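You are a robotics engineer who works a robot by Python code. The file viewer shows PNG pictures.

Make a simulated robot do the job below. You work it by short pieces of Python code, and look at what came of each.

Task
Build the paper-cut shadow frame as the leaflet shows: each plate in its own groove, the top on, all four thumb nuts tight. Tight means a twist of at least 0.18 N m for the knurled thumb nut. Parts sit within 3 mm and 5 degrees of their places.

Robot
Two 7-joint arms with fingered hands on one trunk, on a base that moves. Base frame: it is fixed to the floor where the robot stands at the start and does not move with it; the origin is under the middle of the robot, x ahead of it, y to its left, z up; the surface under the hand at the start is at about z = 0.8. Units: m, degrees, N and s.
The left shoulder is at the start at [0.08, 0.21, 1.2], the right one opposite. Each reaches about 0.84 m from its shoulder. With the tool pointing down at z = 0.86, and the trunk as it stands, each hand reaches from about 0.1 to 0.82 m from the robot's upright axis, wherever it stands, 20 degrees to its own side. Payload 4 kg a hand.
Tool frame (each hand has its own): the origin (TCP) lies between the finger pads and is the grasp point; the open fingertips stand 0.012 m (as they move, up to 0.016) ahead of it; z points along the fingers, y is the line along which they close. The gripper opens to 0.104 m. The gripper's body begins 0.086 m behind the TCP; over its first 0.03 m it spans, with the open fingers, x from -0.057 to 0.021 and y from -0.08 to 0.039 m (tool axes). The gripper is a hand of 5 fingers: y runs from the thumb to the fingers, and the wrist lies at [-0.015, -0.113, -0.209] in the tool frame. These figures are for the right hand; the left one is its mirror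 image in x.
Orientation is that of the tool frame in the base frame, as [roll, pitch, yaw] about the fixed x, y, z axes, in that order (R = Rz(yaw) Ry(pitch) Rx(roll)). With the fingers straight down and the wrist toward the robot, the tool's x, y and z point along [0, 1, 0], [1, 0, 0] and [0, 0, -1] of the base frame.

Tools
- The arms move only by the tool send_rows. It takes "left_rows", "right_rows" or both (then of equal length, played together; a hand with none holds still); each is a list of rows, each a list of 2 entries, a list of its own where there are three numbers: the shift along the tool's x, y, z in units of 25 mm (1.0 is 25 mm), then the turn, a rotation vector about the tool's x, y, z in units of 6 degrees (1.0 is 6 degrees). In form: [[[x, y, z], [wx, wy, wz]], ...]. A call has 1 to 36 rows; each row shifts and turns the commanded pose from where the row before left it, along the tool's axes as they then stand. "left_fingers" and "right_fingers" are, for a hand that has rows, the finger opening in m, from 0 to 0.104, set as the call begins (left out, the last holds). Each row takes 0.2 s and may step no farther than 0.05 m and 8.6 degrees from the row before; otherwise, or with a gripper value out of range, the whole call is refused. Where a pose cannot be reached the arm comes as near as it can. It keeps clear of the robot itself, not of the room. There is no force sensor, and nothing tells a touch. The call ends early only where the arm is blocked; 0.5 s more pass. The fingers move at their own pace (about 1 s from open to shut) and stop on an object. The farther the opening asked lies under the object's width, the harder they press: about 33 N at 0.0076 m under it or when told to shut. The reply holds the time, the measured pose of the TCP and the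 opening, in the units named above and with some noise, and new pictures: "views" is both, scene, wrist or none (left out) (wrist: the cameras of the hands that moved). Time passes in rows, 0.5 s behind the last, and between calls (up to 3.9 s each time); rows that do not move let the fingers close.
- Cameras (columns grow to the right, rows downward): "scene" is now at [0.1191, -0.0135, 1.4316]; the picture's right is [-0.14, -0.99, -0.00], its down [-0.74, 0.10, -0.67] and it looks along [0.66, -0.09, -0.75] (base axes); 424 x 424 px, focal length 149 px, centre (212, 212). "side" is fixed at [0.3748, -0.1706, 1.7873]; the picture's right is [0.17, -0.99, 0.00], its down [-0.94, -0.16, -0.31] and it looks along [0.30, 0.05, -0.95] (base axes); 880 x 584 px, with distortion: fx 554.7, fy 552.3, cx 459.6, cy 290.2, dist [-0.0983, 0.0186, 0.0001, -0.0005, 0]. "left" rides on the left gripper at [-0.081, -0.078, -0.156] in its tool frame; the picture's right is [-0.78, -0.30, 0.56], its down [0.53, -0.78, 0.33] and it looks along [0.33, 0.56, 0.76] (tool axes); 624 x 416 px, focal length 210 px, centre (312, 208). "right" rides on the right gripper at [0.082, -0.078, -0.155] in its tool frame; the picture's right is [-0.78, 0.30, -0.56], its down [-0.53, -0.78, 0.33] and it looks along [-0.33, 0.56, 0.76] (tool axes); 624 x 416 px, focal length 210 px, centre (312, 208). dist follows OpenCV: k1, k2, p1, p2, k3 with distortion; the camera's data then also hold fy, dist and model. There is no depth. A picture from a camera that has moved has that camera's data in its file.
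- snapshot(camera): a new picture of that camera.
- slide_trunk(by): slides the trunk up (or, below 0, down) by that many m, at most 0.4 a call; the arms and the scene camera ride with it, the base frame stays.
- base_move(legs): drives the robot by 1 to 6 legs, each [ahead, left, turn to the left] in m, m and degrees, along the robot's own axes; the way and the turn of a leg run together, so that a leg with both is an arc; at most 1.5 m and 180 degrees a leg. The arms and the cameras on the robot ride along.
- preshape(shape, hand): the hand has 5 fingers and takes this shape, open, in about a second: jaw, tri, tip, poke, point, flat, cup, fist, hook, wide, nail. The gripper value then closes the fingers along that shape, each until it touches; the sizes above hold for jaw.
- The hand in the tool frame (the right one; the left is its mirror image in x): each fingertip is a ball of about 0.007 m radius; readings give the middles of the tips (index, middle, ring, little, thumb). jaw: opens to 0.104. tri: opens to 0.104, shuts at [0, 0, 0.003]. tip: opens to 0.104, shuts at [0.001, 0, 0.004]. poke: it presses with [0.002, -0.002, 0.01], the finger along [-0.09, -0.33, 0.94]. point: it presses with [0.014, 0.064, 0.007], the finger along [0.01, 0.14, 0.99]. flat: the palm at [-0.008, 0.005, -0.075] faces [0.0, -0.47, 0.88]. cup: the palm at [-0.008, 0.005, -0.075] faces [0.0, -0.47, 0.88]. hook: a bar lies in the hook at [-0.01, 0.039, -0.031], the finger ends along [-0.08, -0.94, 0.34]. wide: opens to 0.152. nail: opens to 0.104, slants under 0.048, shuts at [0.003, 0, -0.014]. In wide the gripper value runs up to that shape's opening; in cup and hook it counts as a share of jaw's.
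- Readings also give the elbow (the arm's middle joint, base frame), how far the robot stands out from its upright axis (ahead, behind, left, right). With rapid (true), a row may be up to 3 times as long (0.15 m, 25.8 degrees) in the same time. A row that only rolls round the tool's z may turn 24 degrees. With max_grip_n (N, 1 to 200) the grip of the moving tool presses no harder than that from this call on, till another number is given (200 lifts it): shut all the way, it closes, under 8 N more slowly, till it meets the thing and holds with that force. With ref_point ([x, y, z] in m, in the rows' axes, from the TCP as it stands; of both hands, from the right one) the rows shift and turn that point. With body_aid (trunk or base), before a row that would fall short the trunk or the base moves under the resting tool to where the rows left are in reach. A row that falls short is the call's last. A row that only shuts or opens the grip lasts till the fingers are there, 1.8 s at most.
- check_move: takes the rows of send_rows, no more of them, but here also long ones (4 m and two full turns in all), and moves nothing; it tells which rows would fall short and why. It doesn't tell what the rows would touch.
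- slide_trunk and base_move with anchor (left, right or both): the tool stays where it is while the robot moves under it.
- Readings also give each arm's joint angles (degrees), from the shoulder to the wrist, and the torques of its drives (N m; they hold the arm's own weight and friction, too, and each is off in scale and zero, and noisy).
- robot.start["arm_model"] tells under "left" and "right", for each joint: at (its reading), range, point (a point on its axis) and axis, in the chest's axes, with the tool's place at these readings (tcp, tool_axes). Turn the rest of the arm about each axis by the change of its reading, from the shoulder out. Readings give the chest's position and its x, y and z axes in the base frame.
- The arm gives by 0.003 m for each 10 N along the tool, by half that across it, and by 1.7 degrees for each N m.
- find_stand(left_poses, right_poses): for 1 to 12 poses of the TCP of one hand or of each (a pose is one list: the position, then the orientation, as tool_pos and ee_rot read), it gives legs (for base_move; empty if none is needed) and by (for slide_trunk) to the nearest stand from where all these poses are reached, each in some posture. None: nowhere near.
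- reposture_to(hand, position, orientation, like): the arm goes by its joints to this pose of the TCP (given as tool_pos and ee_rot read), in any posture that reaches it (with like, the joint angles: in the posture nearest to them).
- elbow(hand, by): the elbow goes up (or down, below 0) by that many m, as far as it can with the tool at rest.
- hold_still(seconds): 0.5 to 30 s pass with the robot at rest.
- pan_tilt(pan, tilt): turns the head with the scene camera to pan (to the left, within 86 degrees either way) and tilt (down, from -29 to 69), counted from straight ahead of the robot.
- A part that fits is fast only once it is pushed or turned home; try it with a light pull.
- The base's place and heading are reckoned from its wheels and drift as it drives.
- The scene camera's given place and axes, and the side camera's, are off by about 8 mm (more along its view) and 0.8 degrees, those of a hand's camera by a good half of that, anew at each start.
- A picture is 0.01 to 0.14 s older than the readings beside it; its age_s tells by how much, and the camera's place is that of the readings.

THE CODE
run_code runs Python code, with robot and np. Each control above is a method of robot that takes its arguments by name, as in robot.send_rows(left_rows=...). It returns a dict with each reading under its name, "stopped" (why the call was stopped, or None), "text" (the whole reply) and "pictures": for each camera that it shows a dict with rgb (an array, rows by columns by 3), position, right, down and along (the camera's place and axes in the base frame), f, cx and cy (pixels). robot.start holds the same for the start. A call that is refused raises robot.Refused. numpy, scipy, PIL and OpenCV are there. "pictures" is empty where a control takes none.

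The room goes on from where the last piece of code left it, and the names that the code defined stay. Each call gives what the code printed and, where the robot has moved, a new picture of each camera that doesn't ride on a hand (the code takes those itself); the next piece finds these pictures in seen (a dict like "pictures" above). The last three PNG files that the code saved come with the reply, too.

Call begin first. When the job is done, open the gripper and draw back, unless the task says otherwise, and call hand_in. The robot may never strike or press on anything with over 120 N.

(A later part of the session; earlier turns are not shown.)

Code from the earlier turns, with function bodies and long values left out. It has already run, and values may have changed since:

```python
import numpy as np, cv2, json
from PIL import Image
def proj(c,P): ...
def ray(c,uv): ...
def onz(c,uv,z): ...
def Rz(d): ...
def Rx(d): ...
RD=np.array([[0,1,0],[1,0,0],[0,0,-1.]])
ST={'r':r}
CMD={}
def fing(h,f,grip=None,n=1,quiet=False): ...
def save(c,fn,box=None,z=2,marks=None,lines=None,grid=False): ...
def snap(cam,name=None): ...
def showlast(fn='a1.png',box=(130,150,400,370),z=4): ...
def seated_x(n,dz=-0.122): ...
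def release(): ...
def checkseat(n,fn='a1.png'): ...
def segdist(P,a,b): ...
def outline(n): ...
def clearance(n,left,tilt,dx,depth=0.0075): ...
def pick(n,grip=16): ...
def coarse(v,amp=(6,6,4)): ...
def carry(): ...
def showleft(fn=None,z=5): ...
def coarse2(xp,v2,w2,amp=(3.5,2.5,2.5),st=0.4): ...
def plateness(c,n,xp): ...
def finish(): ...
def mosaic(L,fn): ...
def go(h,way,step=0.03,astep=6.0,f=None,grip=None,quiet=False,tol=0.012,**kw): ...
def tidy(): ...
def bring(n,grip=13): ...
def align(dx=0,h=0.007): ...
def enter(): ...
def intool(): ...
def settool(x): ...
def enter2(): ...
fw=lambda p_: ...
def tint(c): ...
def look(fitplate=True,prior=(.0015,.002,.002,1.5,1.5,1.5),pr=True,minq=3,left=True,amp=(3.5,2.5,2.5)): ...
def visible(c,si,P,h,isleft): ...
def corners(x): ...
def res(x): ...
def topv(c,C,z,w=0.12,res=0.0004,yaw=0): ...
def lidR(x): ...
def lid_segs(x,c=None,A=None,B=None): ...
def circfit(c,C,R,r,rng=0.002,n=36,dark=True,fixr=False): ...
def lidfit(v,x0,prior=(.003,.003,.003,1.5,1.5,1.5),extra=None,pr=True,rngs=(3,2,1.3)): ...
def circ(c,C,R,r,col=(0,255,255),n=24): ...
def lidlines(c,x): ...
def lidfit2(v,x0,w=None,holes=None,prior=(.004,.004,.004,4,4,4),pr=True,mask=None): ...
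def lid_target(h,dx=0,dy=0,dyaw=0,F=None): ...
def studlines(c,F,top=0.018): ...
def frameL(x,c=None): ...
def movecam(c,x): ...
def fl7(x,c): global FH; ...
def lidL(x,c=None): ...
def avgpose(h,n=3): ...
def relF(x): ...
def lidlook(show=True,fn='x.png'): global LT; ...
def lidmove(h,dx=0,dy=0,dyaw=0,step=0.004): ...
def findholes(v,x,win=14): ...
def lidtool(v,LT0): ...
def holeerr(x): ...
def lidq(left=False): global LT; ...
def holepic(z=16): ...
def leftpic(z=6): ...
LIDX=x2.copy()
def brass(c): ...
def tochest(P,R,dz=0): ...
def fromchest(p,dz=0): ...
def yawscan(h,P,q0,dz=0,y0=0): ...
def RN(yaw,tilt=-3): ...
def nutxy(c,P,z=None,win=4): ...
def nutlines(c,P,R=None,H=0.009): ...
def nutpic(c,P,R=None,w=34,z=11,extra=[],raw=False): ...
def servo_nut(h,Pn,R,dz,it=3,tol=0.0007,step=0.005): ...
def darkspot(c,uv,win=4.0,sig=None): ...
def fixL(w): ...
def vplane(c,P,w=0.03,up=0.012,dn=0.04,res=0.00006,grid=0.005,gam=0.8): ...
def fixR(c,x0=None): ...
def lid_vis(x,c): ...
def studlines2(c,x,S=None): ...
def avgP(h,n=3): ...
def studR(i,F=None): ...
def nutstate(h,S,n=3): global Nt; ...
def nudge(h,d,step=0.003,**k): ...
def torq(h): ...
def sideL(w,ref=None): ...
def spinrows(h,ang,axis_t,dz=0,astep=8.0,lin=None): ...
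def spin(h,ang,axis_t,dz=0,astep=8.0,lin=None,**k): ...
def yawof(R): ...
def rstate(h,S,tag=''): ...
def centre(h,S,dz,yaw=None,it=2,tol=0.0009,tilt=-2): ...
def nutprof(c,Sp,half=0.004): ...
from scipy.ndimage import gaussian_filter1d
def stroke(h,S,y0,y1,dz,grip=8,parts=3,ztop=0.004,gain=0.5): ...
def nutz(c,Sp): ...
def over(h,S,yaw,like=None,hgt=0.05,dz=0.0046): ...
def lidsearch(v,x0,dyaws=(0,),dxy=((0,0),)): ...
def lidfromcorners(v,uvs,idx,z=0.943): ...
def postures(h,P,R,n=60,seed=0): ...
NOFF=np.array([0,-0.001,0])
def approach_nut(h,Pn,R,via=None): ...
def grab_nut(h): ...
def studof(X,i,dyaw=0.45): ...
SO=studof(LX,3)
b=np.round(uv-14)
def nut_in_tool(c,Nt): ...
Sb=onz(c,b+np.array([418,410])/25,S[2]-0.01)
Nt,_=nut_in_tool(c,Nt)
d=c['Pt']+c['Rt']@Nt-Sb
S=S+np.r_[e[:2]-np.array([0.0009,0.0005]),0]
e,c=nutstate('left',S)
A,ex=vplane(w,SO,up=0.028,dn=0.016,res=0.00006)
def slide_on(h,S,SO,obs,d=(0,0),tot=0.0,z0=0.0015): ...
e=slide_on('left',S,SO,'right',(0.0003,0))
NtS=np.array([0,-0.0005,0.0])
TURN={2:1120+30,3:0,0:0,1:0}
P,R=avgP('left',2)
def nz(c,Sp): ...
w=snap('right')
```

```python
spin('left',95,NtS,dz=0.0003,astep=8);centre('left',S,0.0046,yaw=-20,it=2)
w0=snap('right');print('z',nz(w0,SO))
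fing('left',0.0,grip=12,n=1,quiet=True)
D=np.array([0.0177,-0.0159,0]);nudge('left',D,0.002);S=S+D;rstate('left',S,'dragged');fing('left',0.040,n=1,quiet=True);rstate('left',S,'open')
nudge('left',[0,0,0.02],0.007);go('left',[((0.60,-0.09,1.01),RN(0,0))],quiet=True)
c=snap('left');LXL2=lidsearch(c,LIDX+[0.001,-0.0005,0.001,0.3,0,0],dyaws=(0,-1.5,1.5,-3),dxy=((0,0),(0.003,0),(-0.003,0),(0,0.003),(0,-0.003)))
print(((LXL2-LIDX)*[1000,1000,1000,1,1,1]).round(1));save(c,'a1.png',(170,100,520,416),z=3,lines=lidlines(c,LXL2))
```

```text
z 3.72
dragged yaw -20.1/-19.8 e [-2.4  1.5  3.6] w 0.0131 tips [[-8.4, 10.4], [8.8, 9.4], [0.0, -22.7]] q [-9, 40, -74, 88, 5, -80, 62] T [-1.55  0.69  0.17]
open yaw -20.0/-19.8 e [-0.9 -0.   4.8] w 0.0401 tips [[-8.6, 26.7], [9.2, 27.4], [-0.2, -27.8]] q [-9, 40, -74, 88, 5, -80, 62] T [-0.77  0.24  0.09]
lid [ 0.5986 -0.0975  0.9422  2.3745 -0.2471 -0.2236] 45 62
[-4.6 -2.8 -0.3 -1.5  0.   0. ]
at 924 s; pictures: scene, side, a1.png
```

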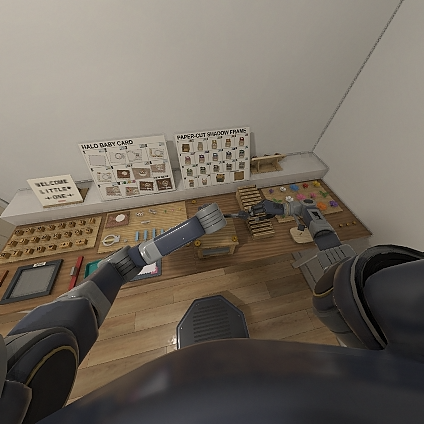

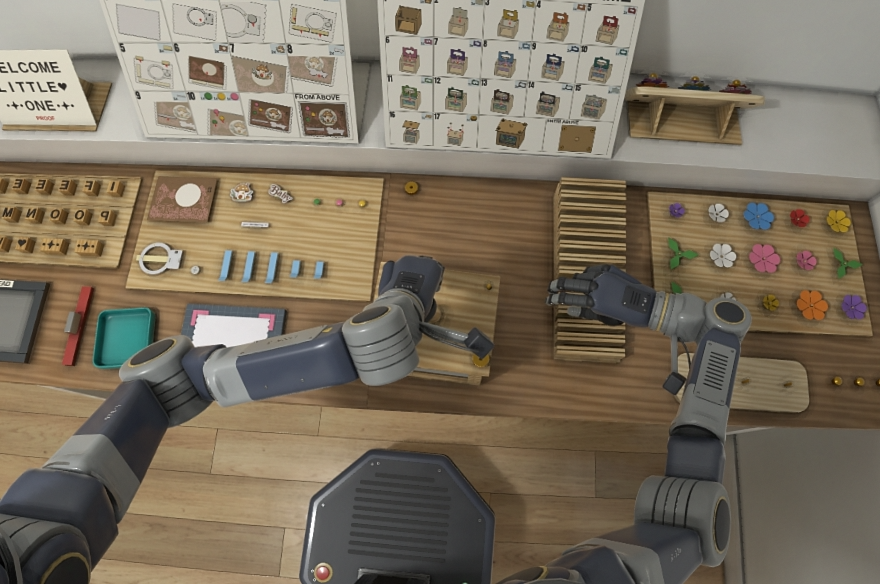

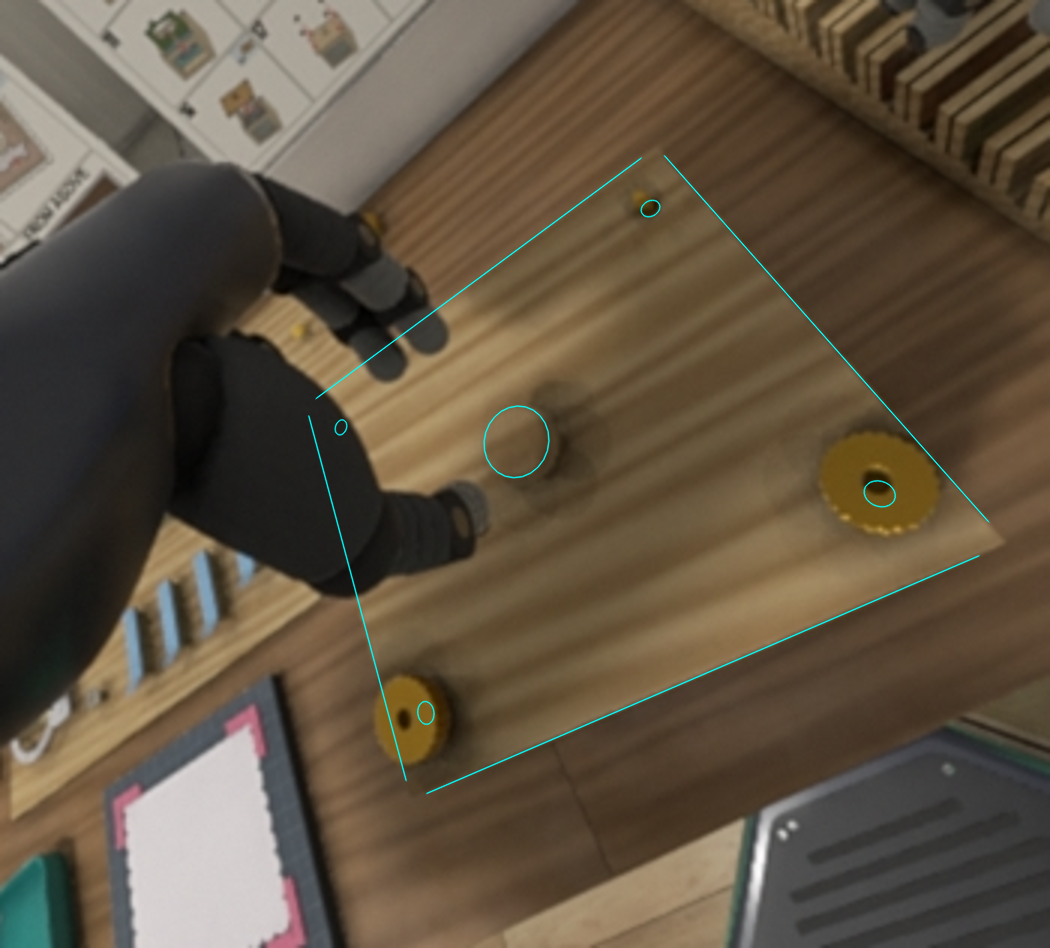

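```python
Rl=Rz(-10)@Rx(-15)@RD;Pn=np.array([0.6010,0.0472,0.8139])
go('left',[((0.60,0.0,1.03),RN(-10,0)),((0.595,0.075,1.0),Rl),(Pn+[-0.003,0.018,0.07],Rl,0.02)],f=0.045)
c=snap('left');Pn,q=nutxy(c,Pn,win=5);print(Pn,q)
w=snap('right');save(c,'a1.png',(200,60,560,400),z=3,lines=nutlines(c,Pn))
```

```text
left t=927.2 P=[0.5986 0.0652 0.8846] e=[179.9, 14.9, 79.4] err(mm)=[0.6 0.  0.7] [ 0.1 -0.1 -0.6] w=0.0435 q=[73.1, 14.4, -92.9, 94.5, 24.7, -55.1, 7.6] chest z=1.3356
[0.6016 0.0477 0.8139] -0.26704693
at 927 s; pictures: scene, side, a1.png
```

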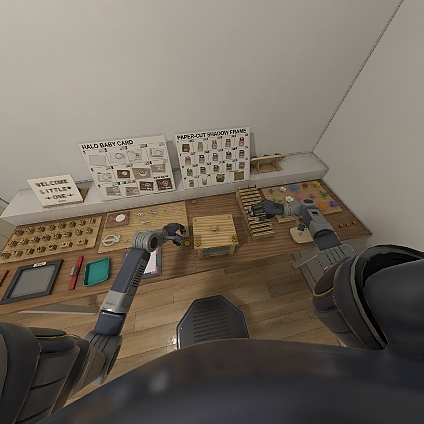

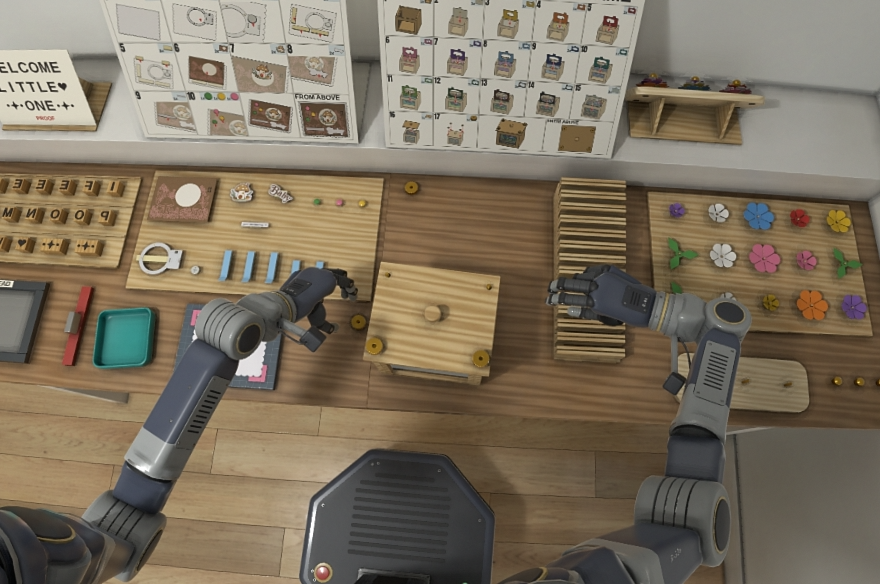

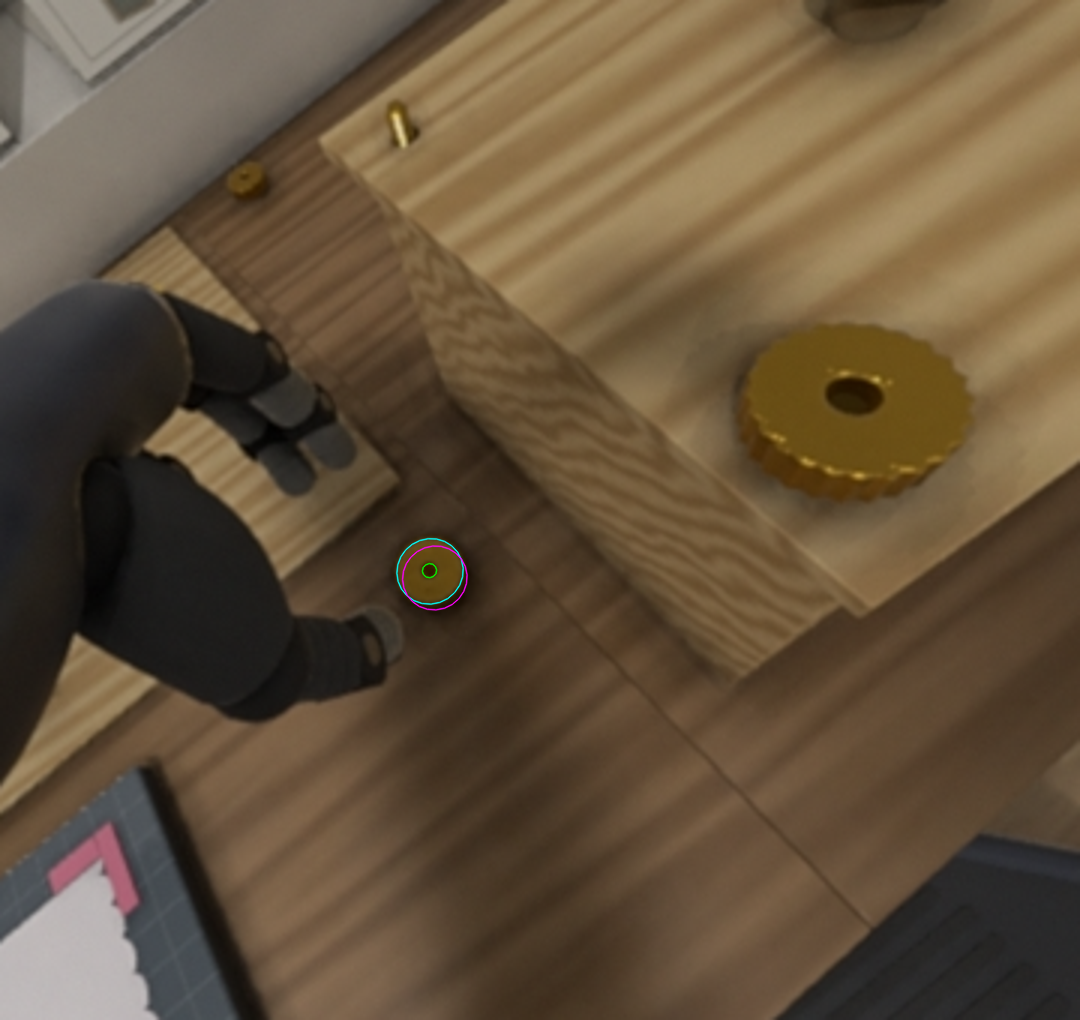

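```python
print('board corner',onz(c,(200+400/3,60+482/3),0.807),onz(c,(200+280/3,60+580/3),0.807))
fing('left',0.034,n=1,quiet=True)
tgt=Pn+[-0.0015,0,0.0035]
nudge('left',tgt+[0,0.005,0.02]-c['Pt'],0.012);c=snap('left');Pn,q=nutxy(c,Pn);tgt=Pn+[-0.0015,0,0.0035];d=tgt+[0,0,0.004]-c['Pt'];print(d);nudge('left',d,0.004)
c=snap('left');Pn,q=nutxy(c,Pn);print(Pn,(c['tips']@c['Rt'].T+c['Pt']-Pn)[[0,1,4]].round(4))
Image.fromarray(nutpic(c,Pn,w=60,z=7)).save('a1.png')
```

```text
board corner [0.6445 0.0372 0.807 ] [0.6374 0.1037 0.807 ]
[-0.0012 -0.0068 -0.0163]
[0.6025 0.0485 0.8139] [[ 0.0183 -0.0149  0.0067]
 [ 0.0225  0.0027  0.001 ]
 [-0.0279  0.0029  0.0046]]
at 931 s; pictures: scene, side, a1.png
```

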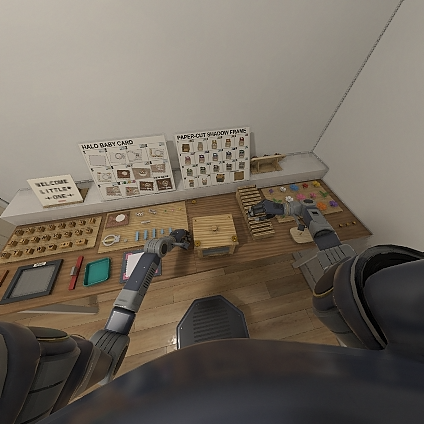

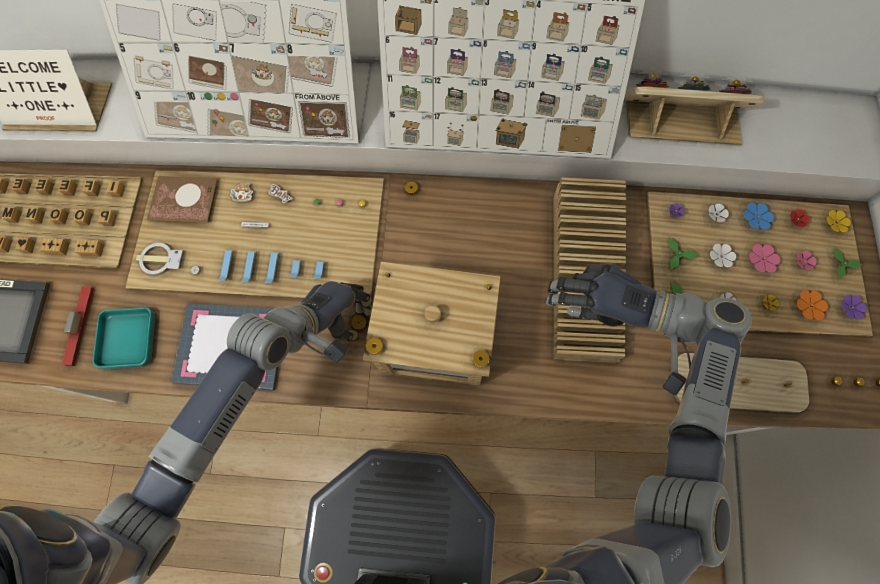

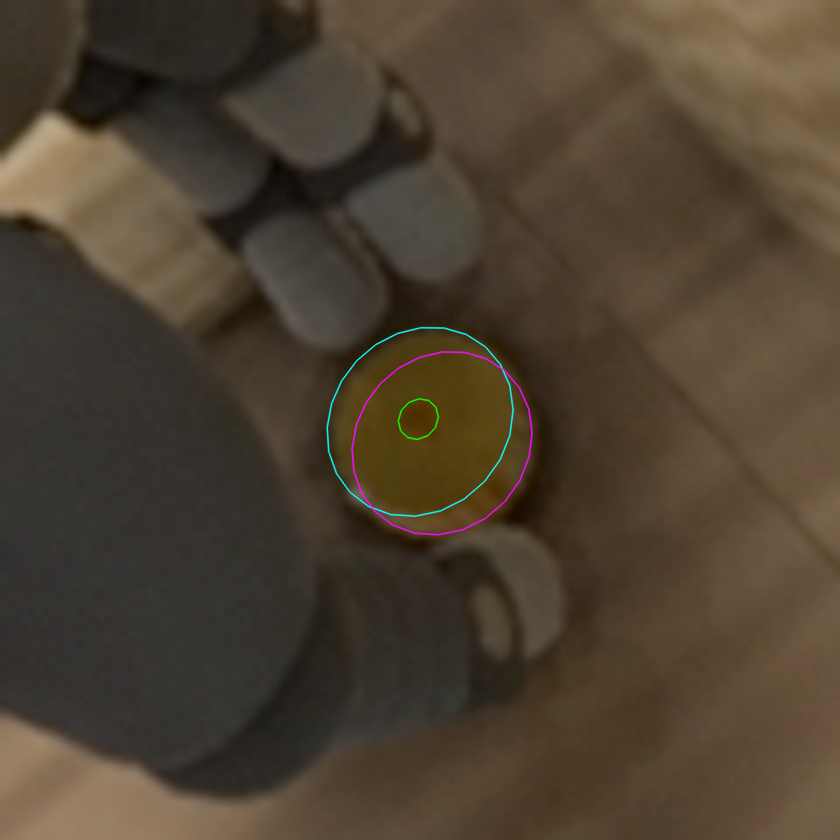

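```python
nudge('left',[0,0.002,-0.0043]);fing('left',0.027,n=1,quiet=True)
nudge('left',[-0.02,0.004,0],0.004);c=snap('left');Pn,q=nutxy(c,np.r_[c['Pt'][:2]+[0.002,0],0.8139],win=5);print(Pn,q,(c['tips']@c['Rt'].T+c['Pt']-Pn)[[0,1,4]].round(4));A=[nutpic(c,Pn,w=50,z=7)]
if q<-0.15:
    nudge('left',[-0.06,0.02,0],0.007);c=snap('left');Pn,q=nutxy(c,np.r_[c['Pt'][:2]+[0.002,0],0.8139],win=5);print(Pn,q,(c['tips']@c['Rt'].T+c['Pt']-Pn)[[0,1,4]].round(4));A.append(nutpic(c,Pn,w=50,z=7))
mosaic(A,'x.png')
```

```text
[0.5811 0.0499 0.8139] -0.16482377 [[ 0.0147 -0.0089  0.003 ]
 [ 0.019   0.0079 -0.0018]
 [-0.0251  0.0069  0.0012]]
[0.5216 0.0707 0.8139] -0.19953537 [[ 0.0151 -0.0101  0.0003]
 [ 0.0194  0.0066 -0.0045]
 [-0.0247  0.0057 -0.0014]]
at 937 s; pictures: scene, side, x.png
```

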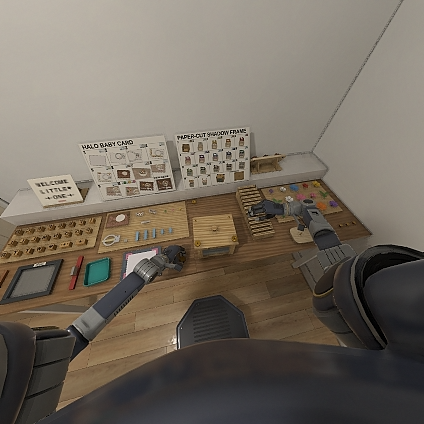

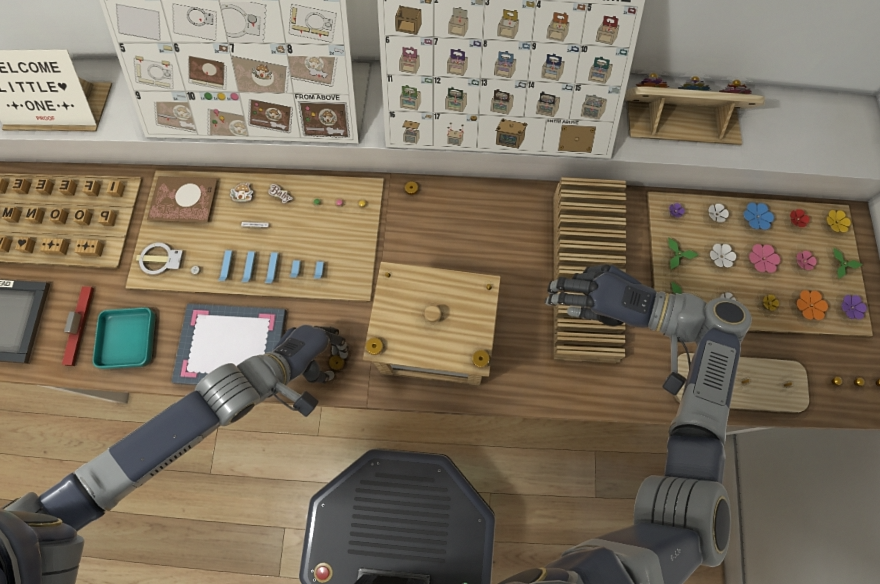

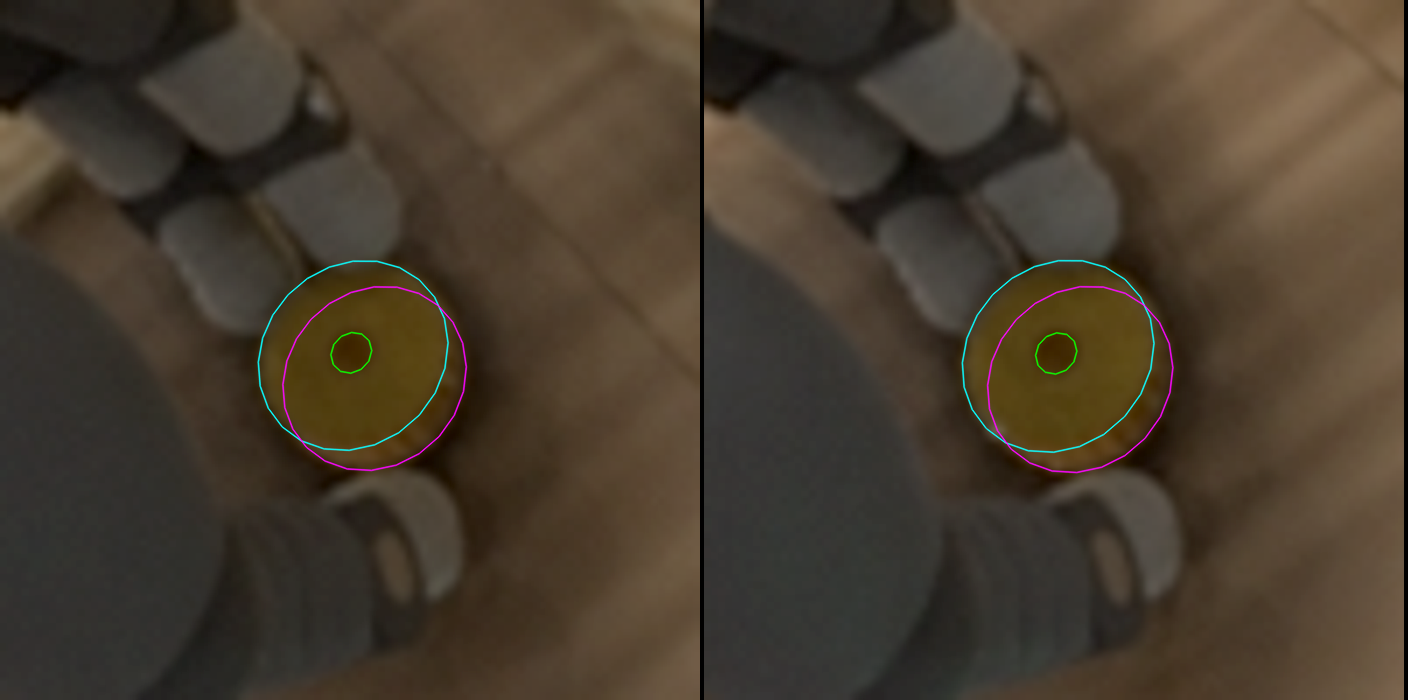

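```python
fing('left',0.045,n=1,quiet=True);nudge('left',[0,0.003,0.03],0.01)
def approach_nut(h,Pn,R,via=None,high=True):
    go(h,(via or [])+([((Pn[0],Pn[1],1.0),R)] if high else [])+[(Pn+[0,0,0.04],R,0.025)],f=0.045,quiet=True)
    c=snap(h);Pn,q=nutxy(c,Pn,win=5);print(Pn.round(4),round(float(q),2))
    nudge(h,Pn+[0,0,0.018]-R@NOFF-c['Pt'],0.012)
    c=snap(h);Pn,q=nutxy(c,Pn);d=Pn+[0,0,0.005]-R@NOFF-c['Pt'];print(Pn.round(4),d.round(4));nudge(h,d,0.005)
    for k in range(3):
        c=snap(h);Pn,q=nutxy(c,Pn);d=Pn+[0,0,0.0003]-R@NOFF-c['Pt'];print(Pn.round(4),(d*1000).round(1),torq(h))
        if np.linalg.norm(d)<0.0012: break
        nudge(h,d*[0.7,0.7,1 if k==0 else 0.6])
    c=snap(h);Pn,q=nutxy(c,Pn);print('in tool',(c['Rt'].T@(Pn-c['Pt'])*1000).round(1),c['tips'][[0,1,4]].tolist(),torq(h));return Pn,c
Pn,c=approach_nut('left',Pn,RN(-20,-2),high=False)
assert np.abs(c['Rt'].T@(Pn-c['Pt'])).max()<0.003
Nt,c=grab_nut('left');A0=nutpic(c,c['Pt']+c['Rt']@Nt,w=45,z=7)
S=studof(LXL2,0);R=RN(-20,-2);P,_=CMD['left']
go('left',[((P[0],P[1]+0.01,1.01),None,0.025),(np.r_[(S-R@Nt)[:2],1.01],R),(S-R@Nt+[0,0,0.034],R,0.01)])
e,c=nutstate('left',S);w=snap('right');SO=S+[-0.001,0.0005,-0.001];A,ex=vplane(w,SO,up=0.044,dn=0.016,res=0.00008);print(ex)
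def studpic(c,S,z=20):
    uv=proj(c,S-[0,0,0.005])[0];b=np.round(uv-14);g=lambda A:np.clip(255*(A/255.)**0.6,0,255).astype(np.uint8)
    return b,[g(save(c,None,(*b,*(b+28)),z=z)),g(save(c,None,(*b,*(b+28)),z=z,lines=circ(c,S,np.eye(3),0.0025,(255,0,0))+circ(c,S-[0,0,0.01],np.eye(3),0.0025,(255,0,0))))]
b,B=studpic(c,S);mosaic(B+[A0],'a1.png');mosaic([A],'a2.png');print(b,(proj(c,S-[0,0,0.01])[0]-b)*20)
```

```text
[0.5217 0.0705 0.8139] -0.44
[0.5214 0.0697 0.8139] [ 0.0018 -0.001  -0.0128]
[0.5205 0.0694 0.8139] [-0.4  0.1 -4.9] [-0.21  3.38  3.14  4.67 -0.36  0.52  0.09]
[0.5213 0.0694 0.8139] [ 0.5  0.  -0.9] [ 0.1   4.33  2.64  4.51 -0.24  0.53  0.13]
in tool [ 0.2 -0.6  1.2] [[-0.0098, 0.03, 0.0043], [0.0088, 0.0296, 0.0046], [-0.0003, -0.0299, 0.0032]] [ 0.1   4.33  2.64  4.51 -0.24  0.53  0.13]
nut in tool [-0.2 -0.3 -0.3] -0.43 [[-0.0091, 0.0152, 0.0037], [0.0087, 0.0149, 0.0036], [0.0002, -0.0185, 0.003]]
left t=950.1 P=[ 0.6542 -0.0132  0.9852] e=[177.9, 0.1, 69.4] err(mm)=[-0.6 -0.6 -0.7] [-0.1 -0.1 -0.6] w=0.0166 q=[25.4, 41.0, -74.4, 94.8, 20.6, -69.9, 31.9] chest z=1.3337
t 951.1 nut bottom - stud top [-1.2  0.2 20.2] Nt [-0.6 -1.  -0.3] tips [[-9.0, 14.1, 4.1], [9.7, 13.2, 4.5], [-1.0, -19.4, 2.7]]
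[ 0.9722 -0.2341  0.    ]
[319. 235.] [324.0859 308.8044]
at 951 s; pictures: scene, side, a1.png, a2.png
```

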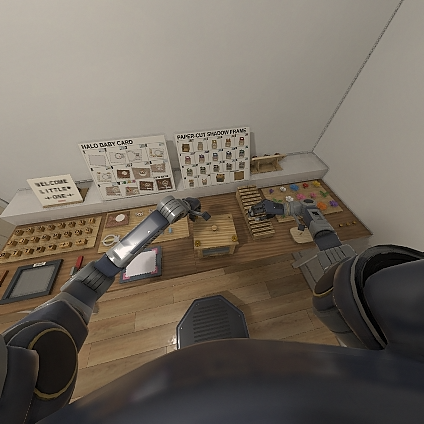

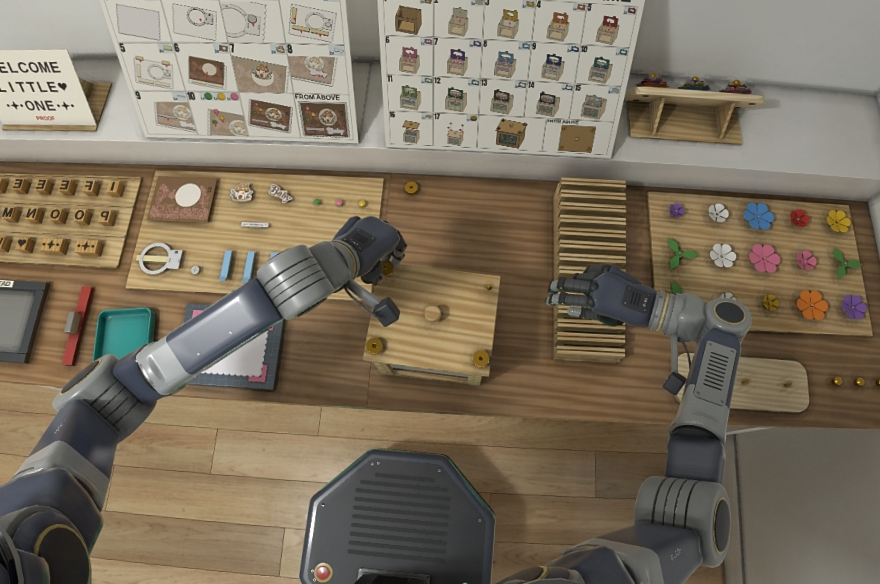

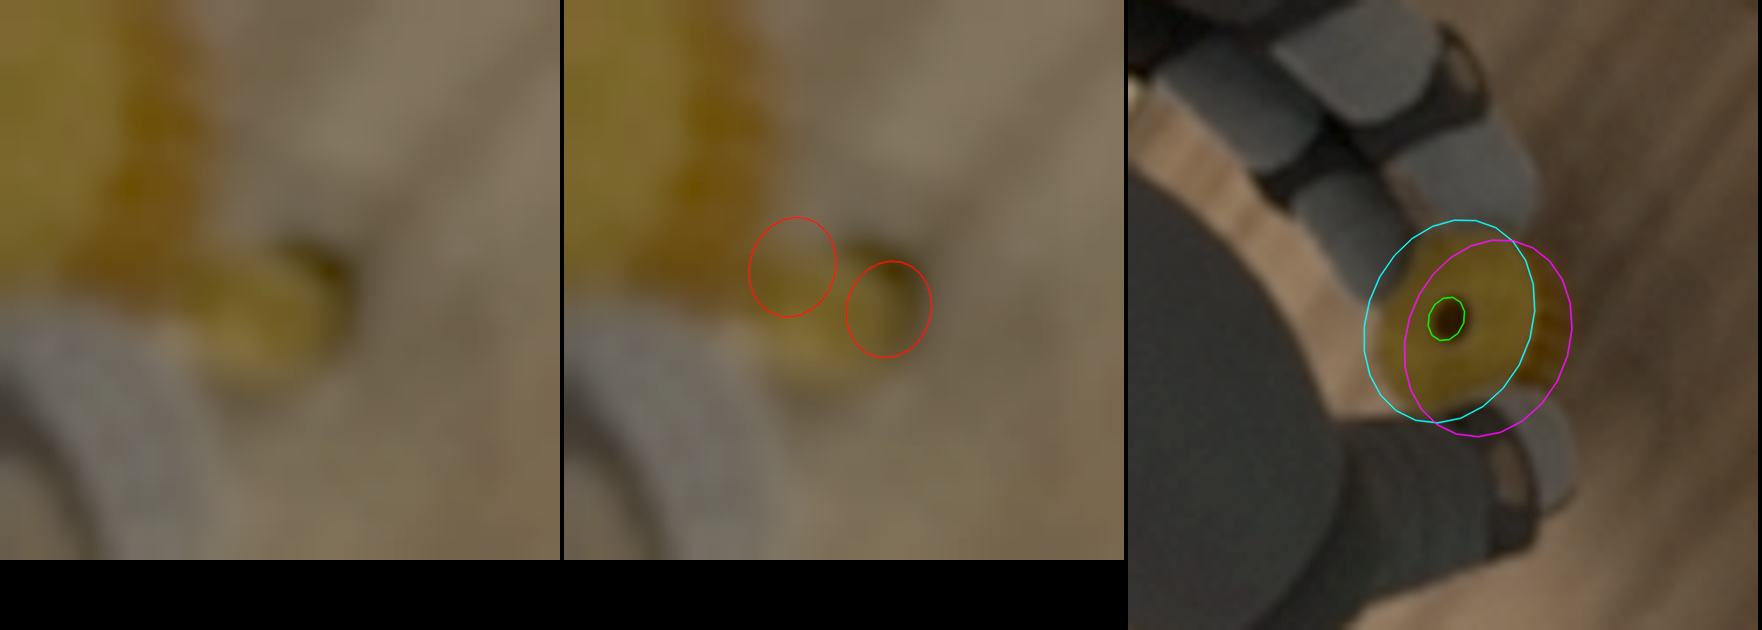

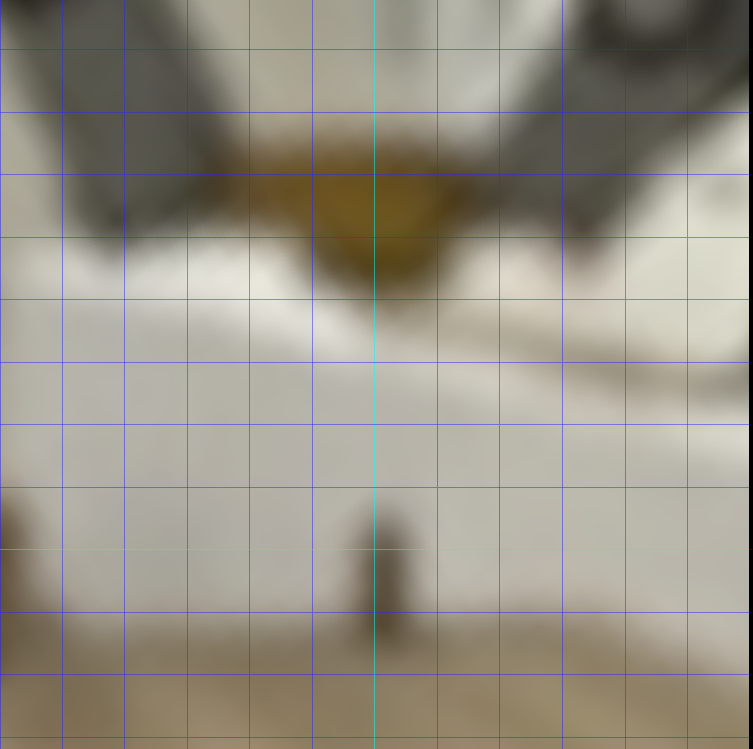

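```python
S[2]=0.9535;Nt[2]=0.0009
def retarget(h,c,b,px,S,obs_off,ex,z=20):
    global Nt
    Sb=onz(c,b+np.array(px)/z,S[2]-0.01);Nt,_=nut_in_tool(c,Nt);d=(c['Pt']+c['Rt']@Nt-Sb)[:2];print('own',(d*1000).round(1),'along ex',round(d@ex[:2]*1000,1),'obs',obs_off*1000)
    d=d+0.7*(obs_off-d@ex[:2])*ex[:2];e,c=nutstate(h,S,n=3);S[:2]+=e[:2]-d;print('S',S,'offset',(d*1000).round(1));return np.r_[d,e[2]]
d=retarget('left',c,b,(275,330),S,-0.0005,ex)
nudge('left',-d+[0,0,0.0028],0.005);e,c=nutstate('left',S)
SO=S+[0,0,0.001];A,ex=vplane(snap('right'),SO,up=0.028,dn=0.016,res=0.00007);mosaic([A],'x.png')
```

```text
own [-0.8 -1.8] along ex -0.4 obs -0.5
t 952.1 nut bottom - stud top [-0.3  0.6 17.8] Nt [ 0.  -0.5  0.9] tips [[-9.0, 14.1, 4.1], [9.7, 13.2, 4.5], [-1.0, -19.4, 2.7]]
S [ 0.655  -0.0103  0.9535] offset [-0.9 -1.8]
t 954.3 nut bottom - stud top [-0.1  0.4  5.1] Nt [ 0.4 -0.4  0.9] tips [[-9.0, 14.1, 4.1], [9.7, 13.2, 4.5], [-0.3, -19.0, 3.3]]
at 954 s; pictures: scene, side, x.png
```

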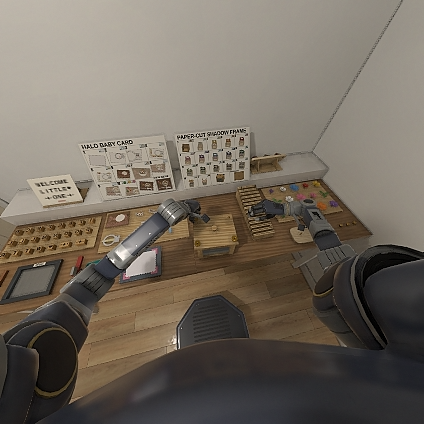

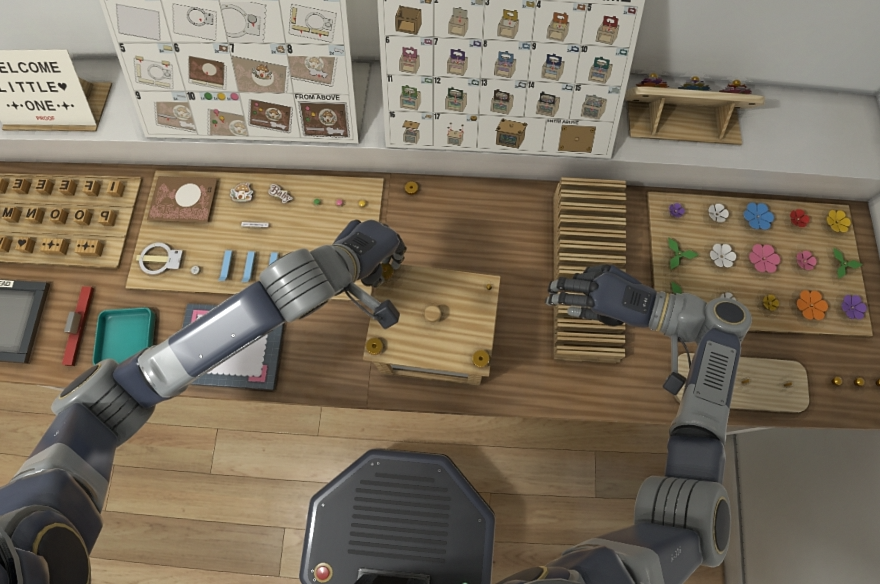

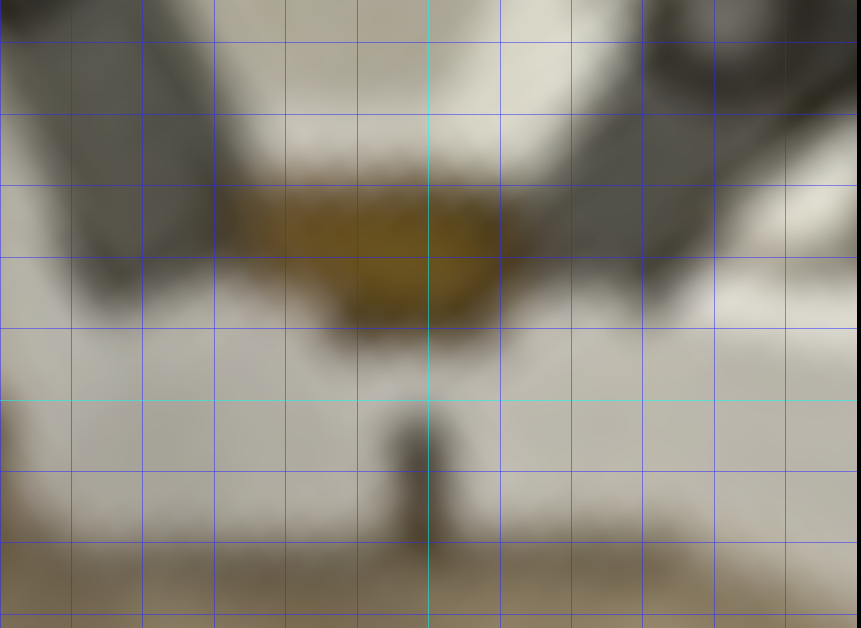

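```python
nudge('left',[0,-0.0002,-0.003]);e,c=nutstate('left',S,n=3)
e=slide_on('left',S,SO,'right',-0.6*e[:2],z0=e[2])
```

```text
t 956.0 nut bottom - stud top [ 0.  -0.2  0.2] Nt [ 0.4 -0.4  0.9] tips [[-9.0, 14.1, 4.1], [9.7, 13.2, 4.5], [-0.3, -19.0, 3.3]]
t 957.2 nut bottom - stud top [ 0.2 -0.5 -3.9] Nt [ 0.4 -0.4  0.9] tips [[-9.0, 14.1, 4.1], [9.7, 13.2, 4.5], [-0.3, -19.0, 3.3]]
[ 0.1   0.06 -0.15  0.21  0.01  0.   -0.01]
t 958.6 nut bottom - stud top [-0.2 -1.9 -6.8] Nt [-0.3 -0.4  0.9] tips [[-9.0, 14.1, 4.1], [9.7, 13.2, 4.5], [-0.3, -19.0, 3.3]]
[ 0.05 -0.24 -0.41 -0.17  0.08 -0.12 -0.03]
at 959 s; pictures: scene, side, x.png
```

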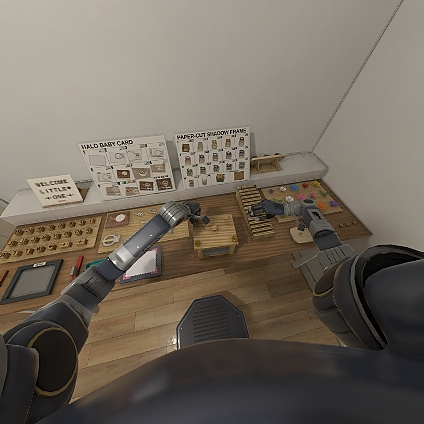

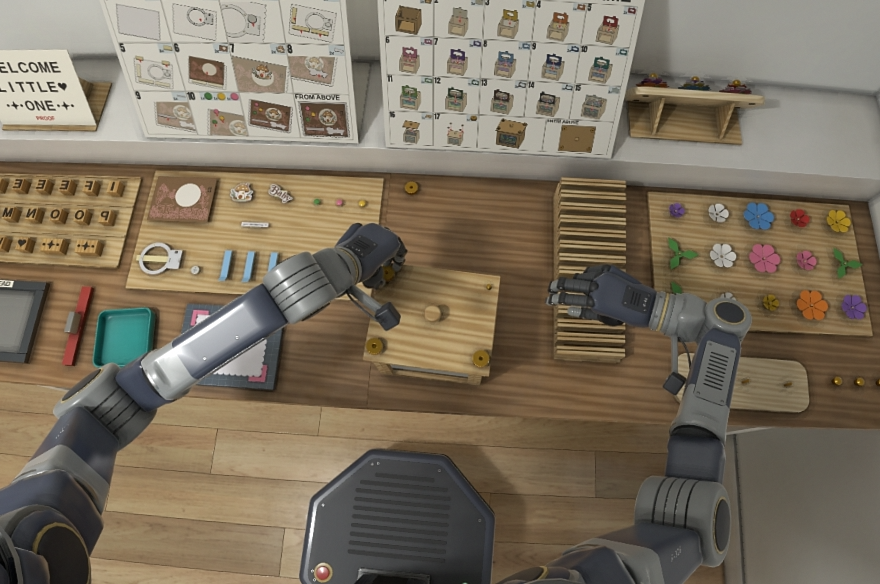

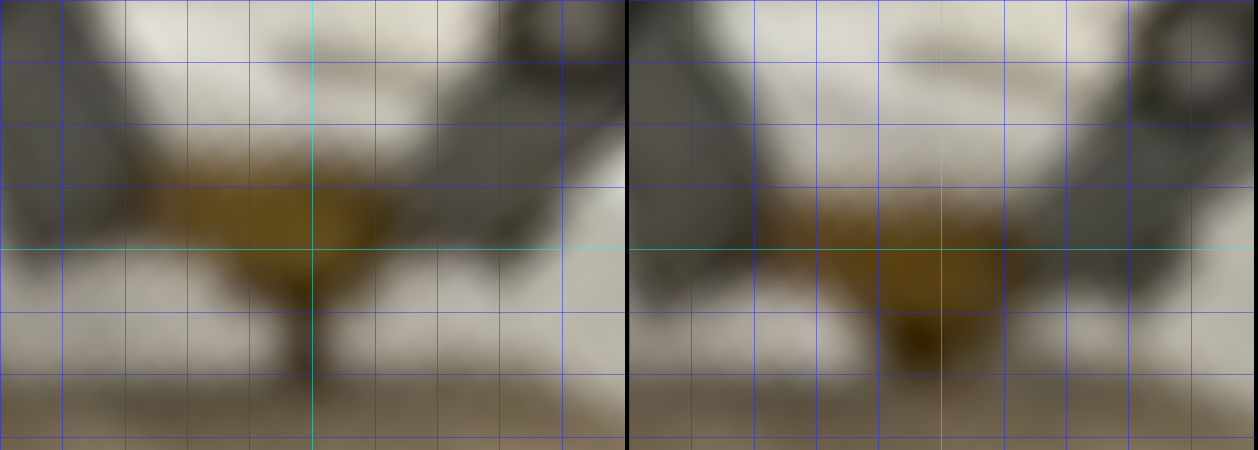

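```python
nudge('left',[0,0.0005,-0.0006]);P,R=avgP('left',2);S[:2]=(P+R@Nt)[:2];print(S)
for k in range(3): spin('left',-28,Nt,astep=6,dz=0.0001);rstate('left',S,'turn')
TURN[0]+=84;fing('left',0.040,n=1,quiet=True)
stroke('left',S,15,-100,0.0046,ztop=0.0045);TURN[0]+=115
SS={0:S.copy()};print(ST['r']['left_joint angles'])
nudge('left',[0,0,0.02],0.007);nudge('left',[0,0,0.04],0.02)
go('left',[((0.76,0.04,1.0),RN(-80,0))]);c=snap('left');Pn,q=nutxy(c,np.array([0.8885,0.0068,0.8139]),win=5);print(Pn,q)
save(c,'a1.png',z=2.5,lines=nutlines(c,Pn))
```

```text
[ 0.6545 -0.0126  0.9535]
turn yaw -48.3/-48.0 e [-0.1  0.7  8. ] w 0.0168 tips [[-9.4, 15.2], [9.7, 13.2], [-0.7, -18.9]] q [32, 47, -80, 86, 50, -56, -5] T [-0.07  0.42 -0.01]
turn yaw -76.6/-76.0 e [-0.7  1.5  6.7] w 0.0167 tips [[-9.4, 15.2], [9.7, 13.2], [-0.1, -19.2]] q [27, 54, -77, 73, 78, -61, -46] T [0.36 0.17 0.03]
turn yaw -104.3/-104.0 e [-0.6  1.1  6.4] w 0.0167 tips [[-9.4, 15.2], [9.2, 13.1], [0.3, -17.4]] q [16, 60, -72, 55, 94, -76, -80] T [0.56 0.09 0.01]
t 977.9 seen [1.6 1.7] e [[-2.6, -0.2, 0.9], [-0.7, 0.1, -0.2], [-0.4, 0.5, -0.1]] lag [-0.3, -0.1, -0.1] -0.3 T7 [ 0.09  0.04 -0.08] dT [ 0.02  0.62 -0.17] tips [[-9.4, 13.0], [7.8, 13.9], [-1.6, -19.3]] q2 59.1
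[18.2, 59.1, -75.0, 57.9, 94.4, -72.0, -75.4]
left t=981.2 P=[0.7612 0.0393 0.9978] e=[179.9, 0.0, 9.9] err(mm)=[ 1.2 -0.7 -2.2] [-0.1 -0.  -0.1] w=0.0381 q=[13.3, 68.5, -68.9, 39.4, 94.9, -69.8, -69.2] chest z=1.337
[0.8926 0.0047 0.8139] -0.0976243
at 981 s; pictures: scene, side, a1.png
```

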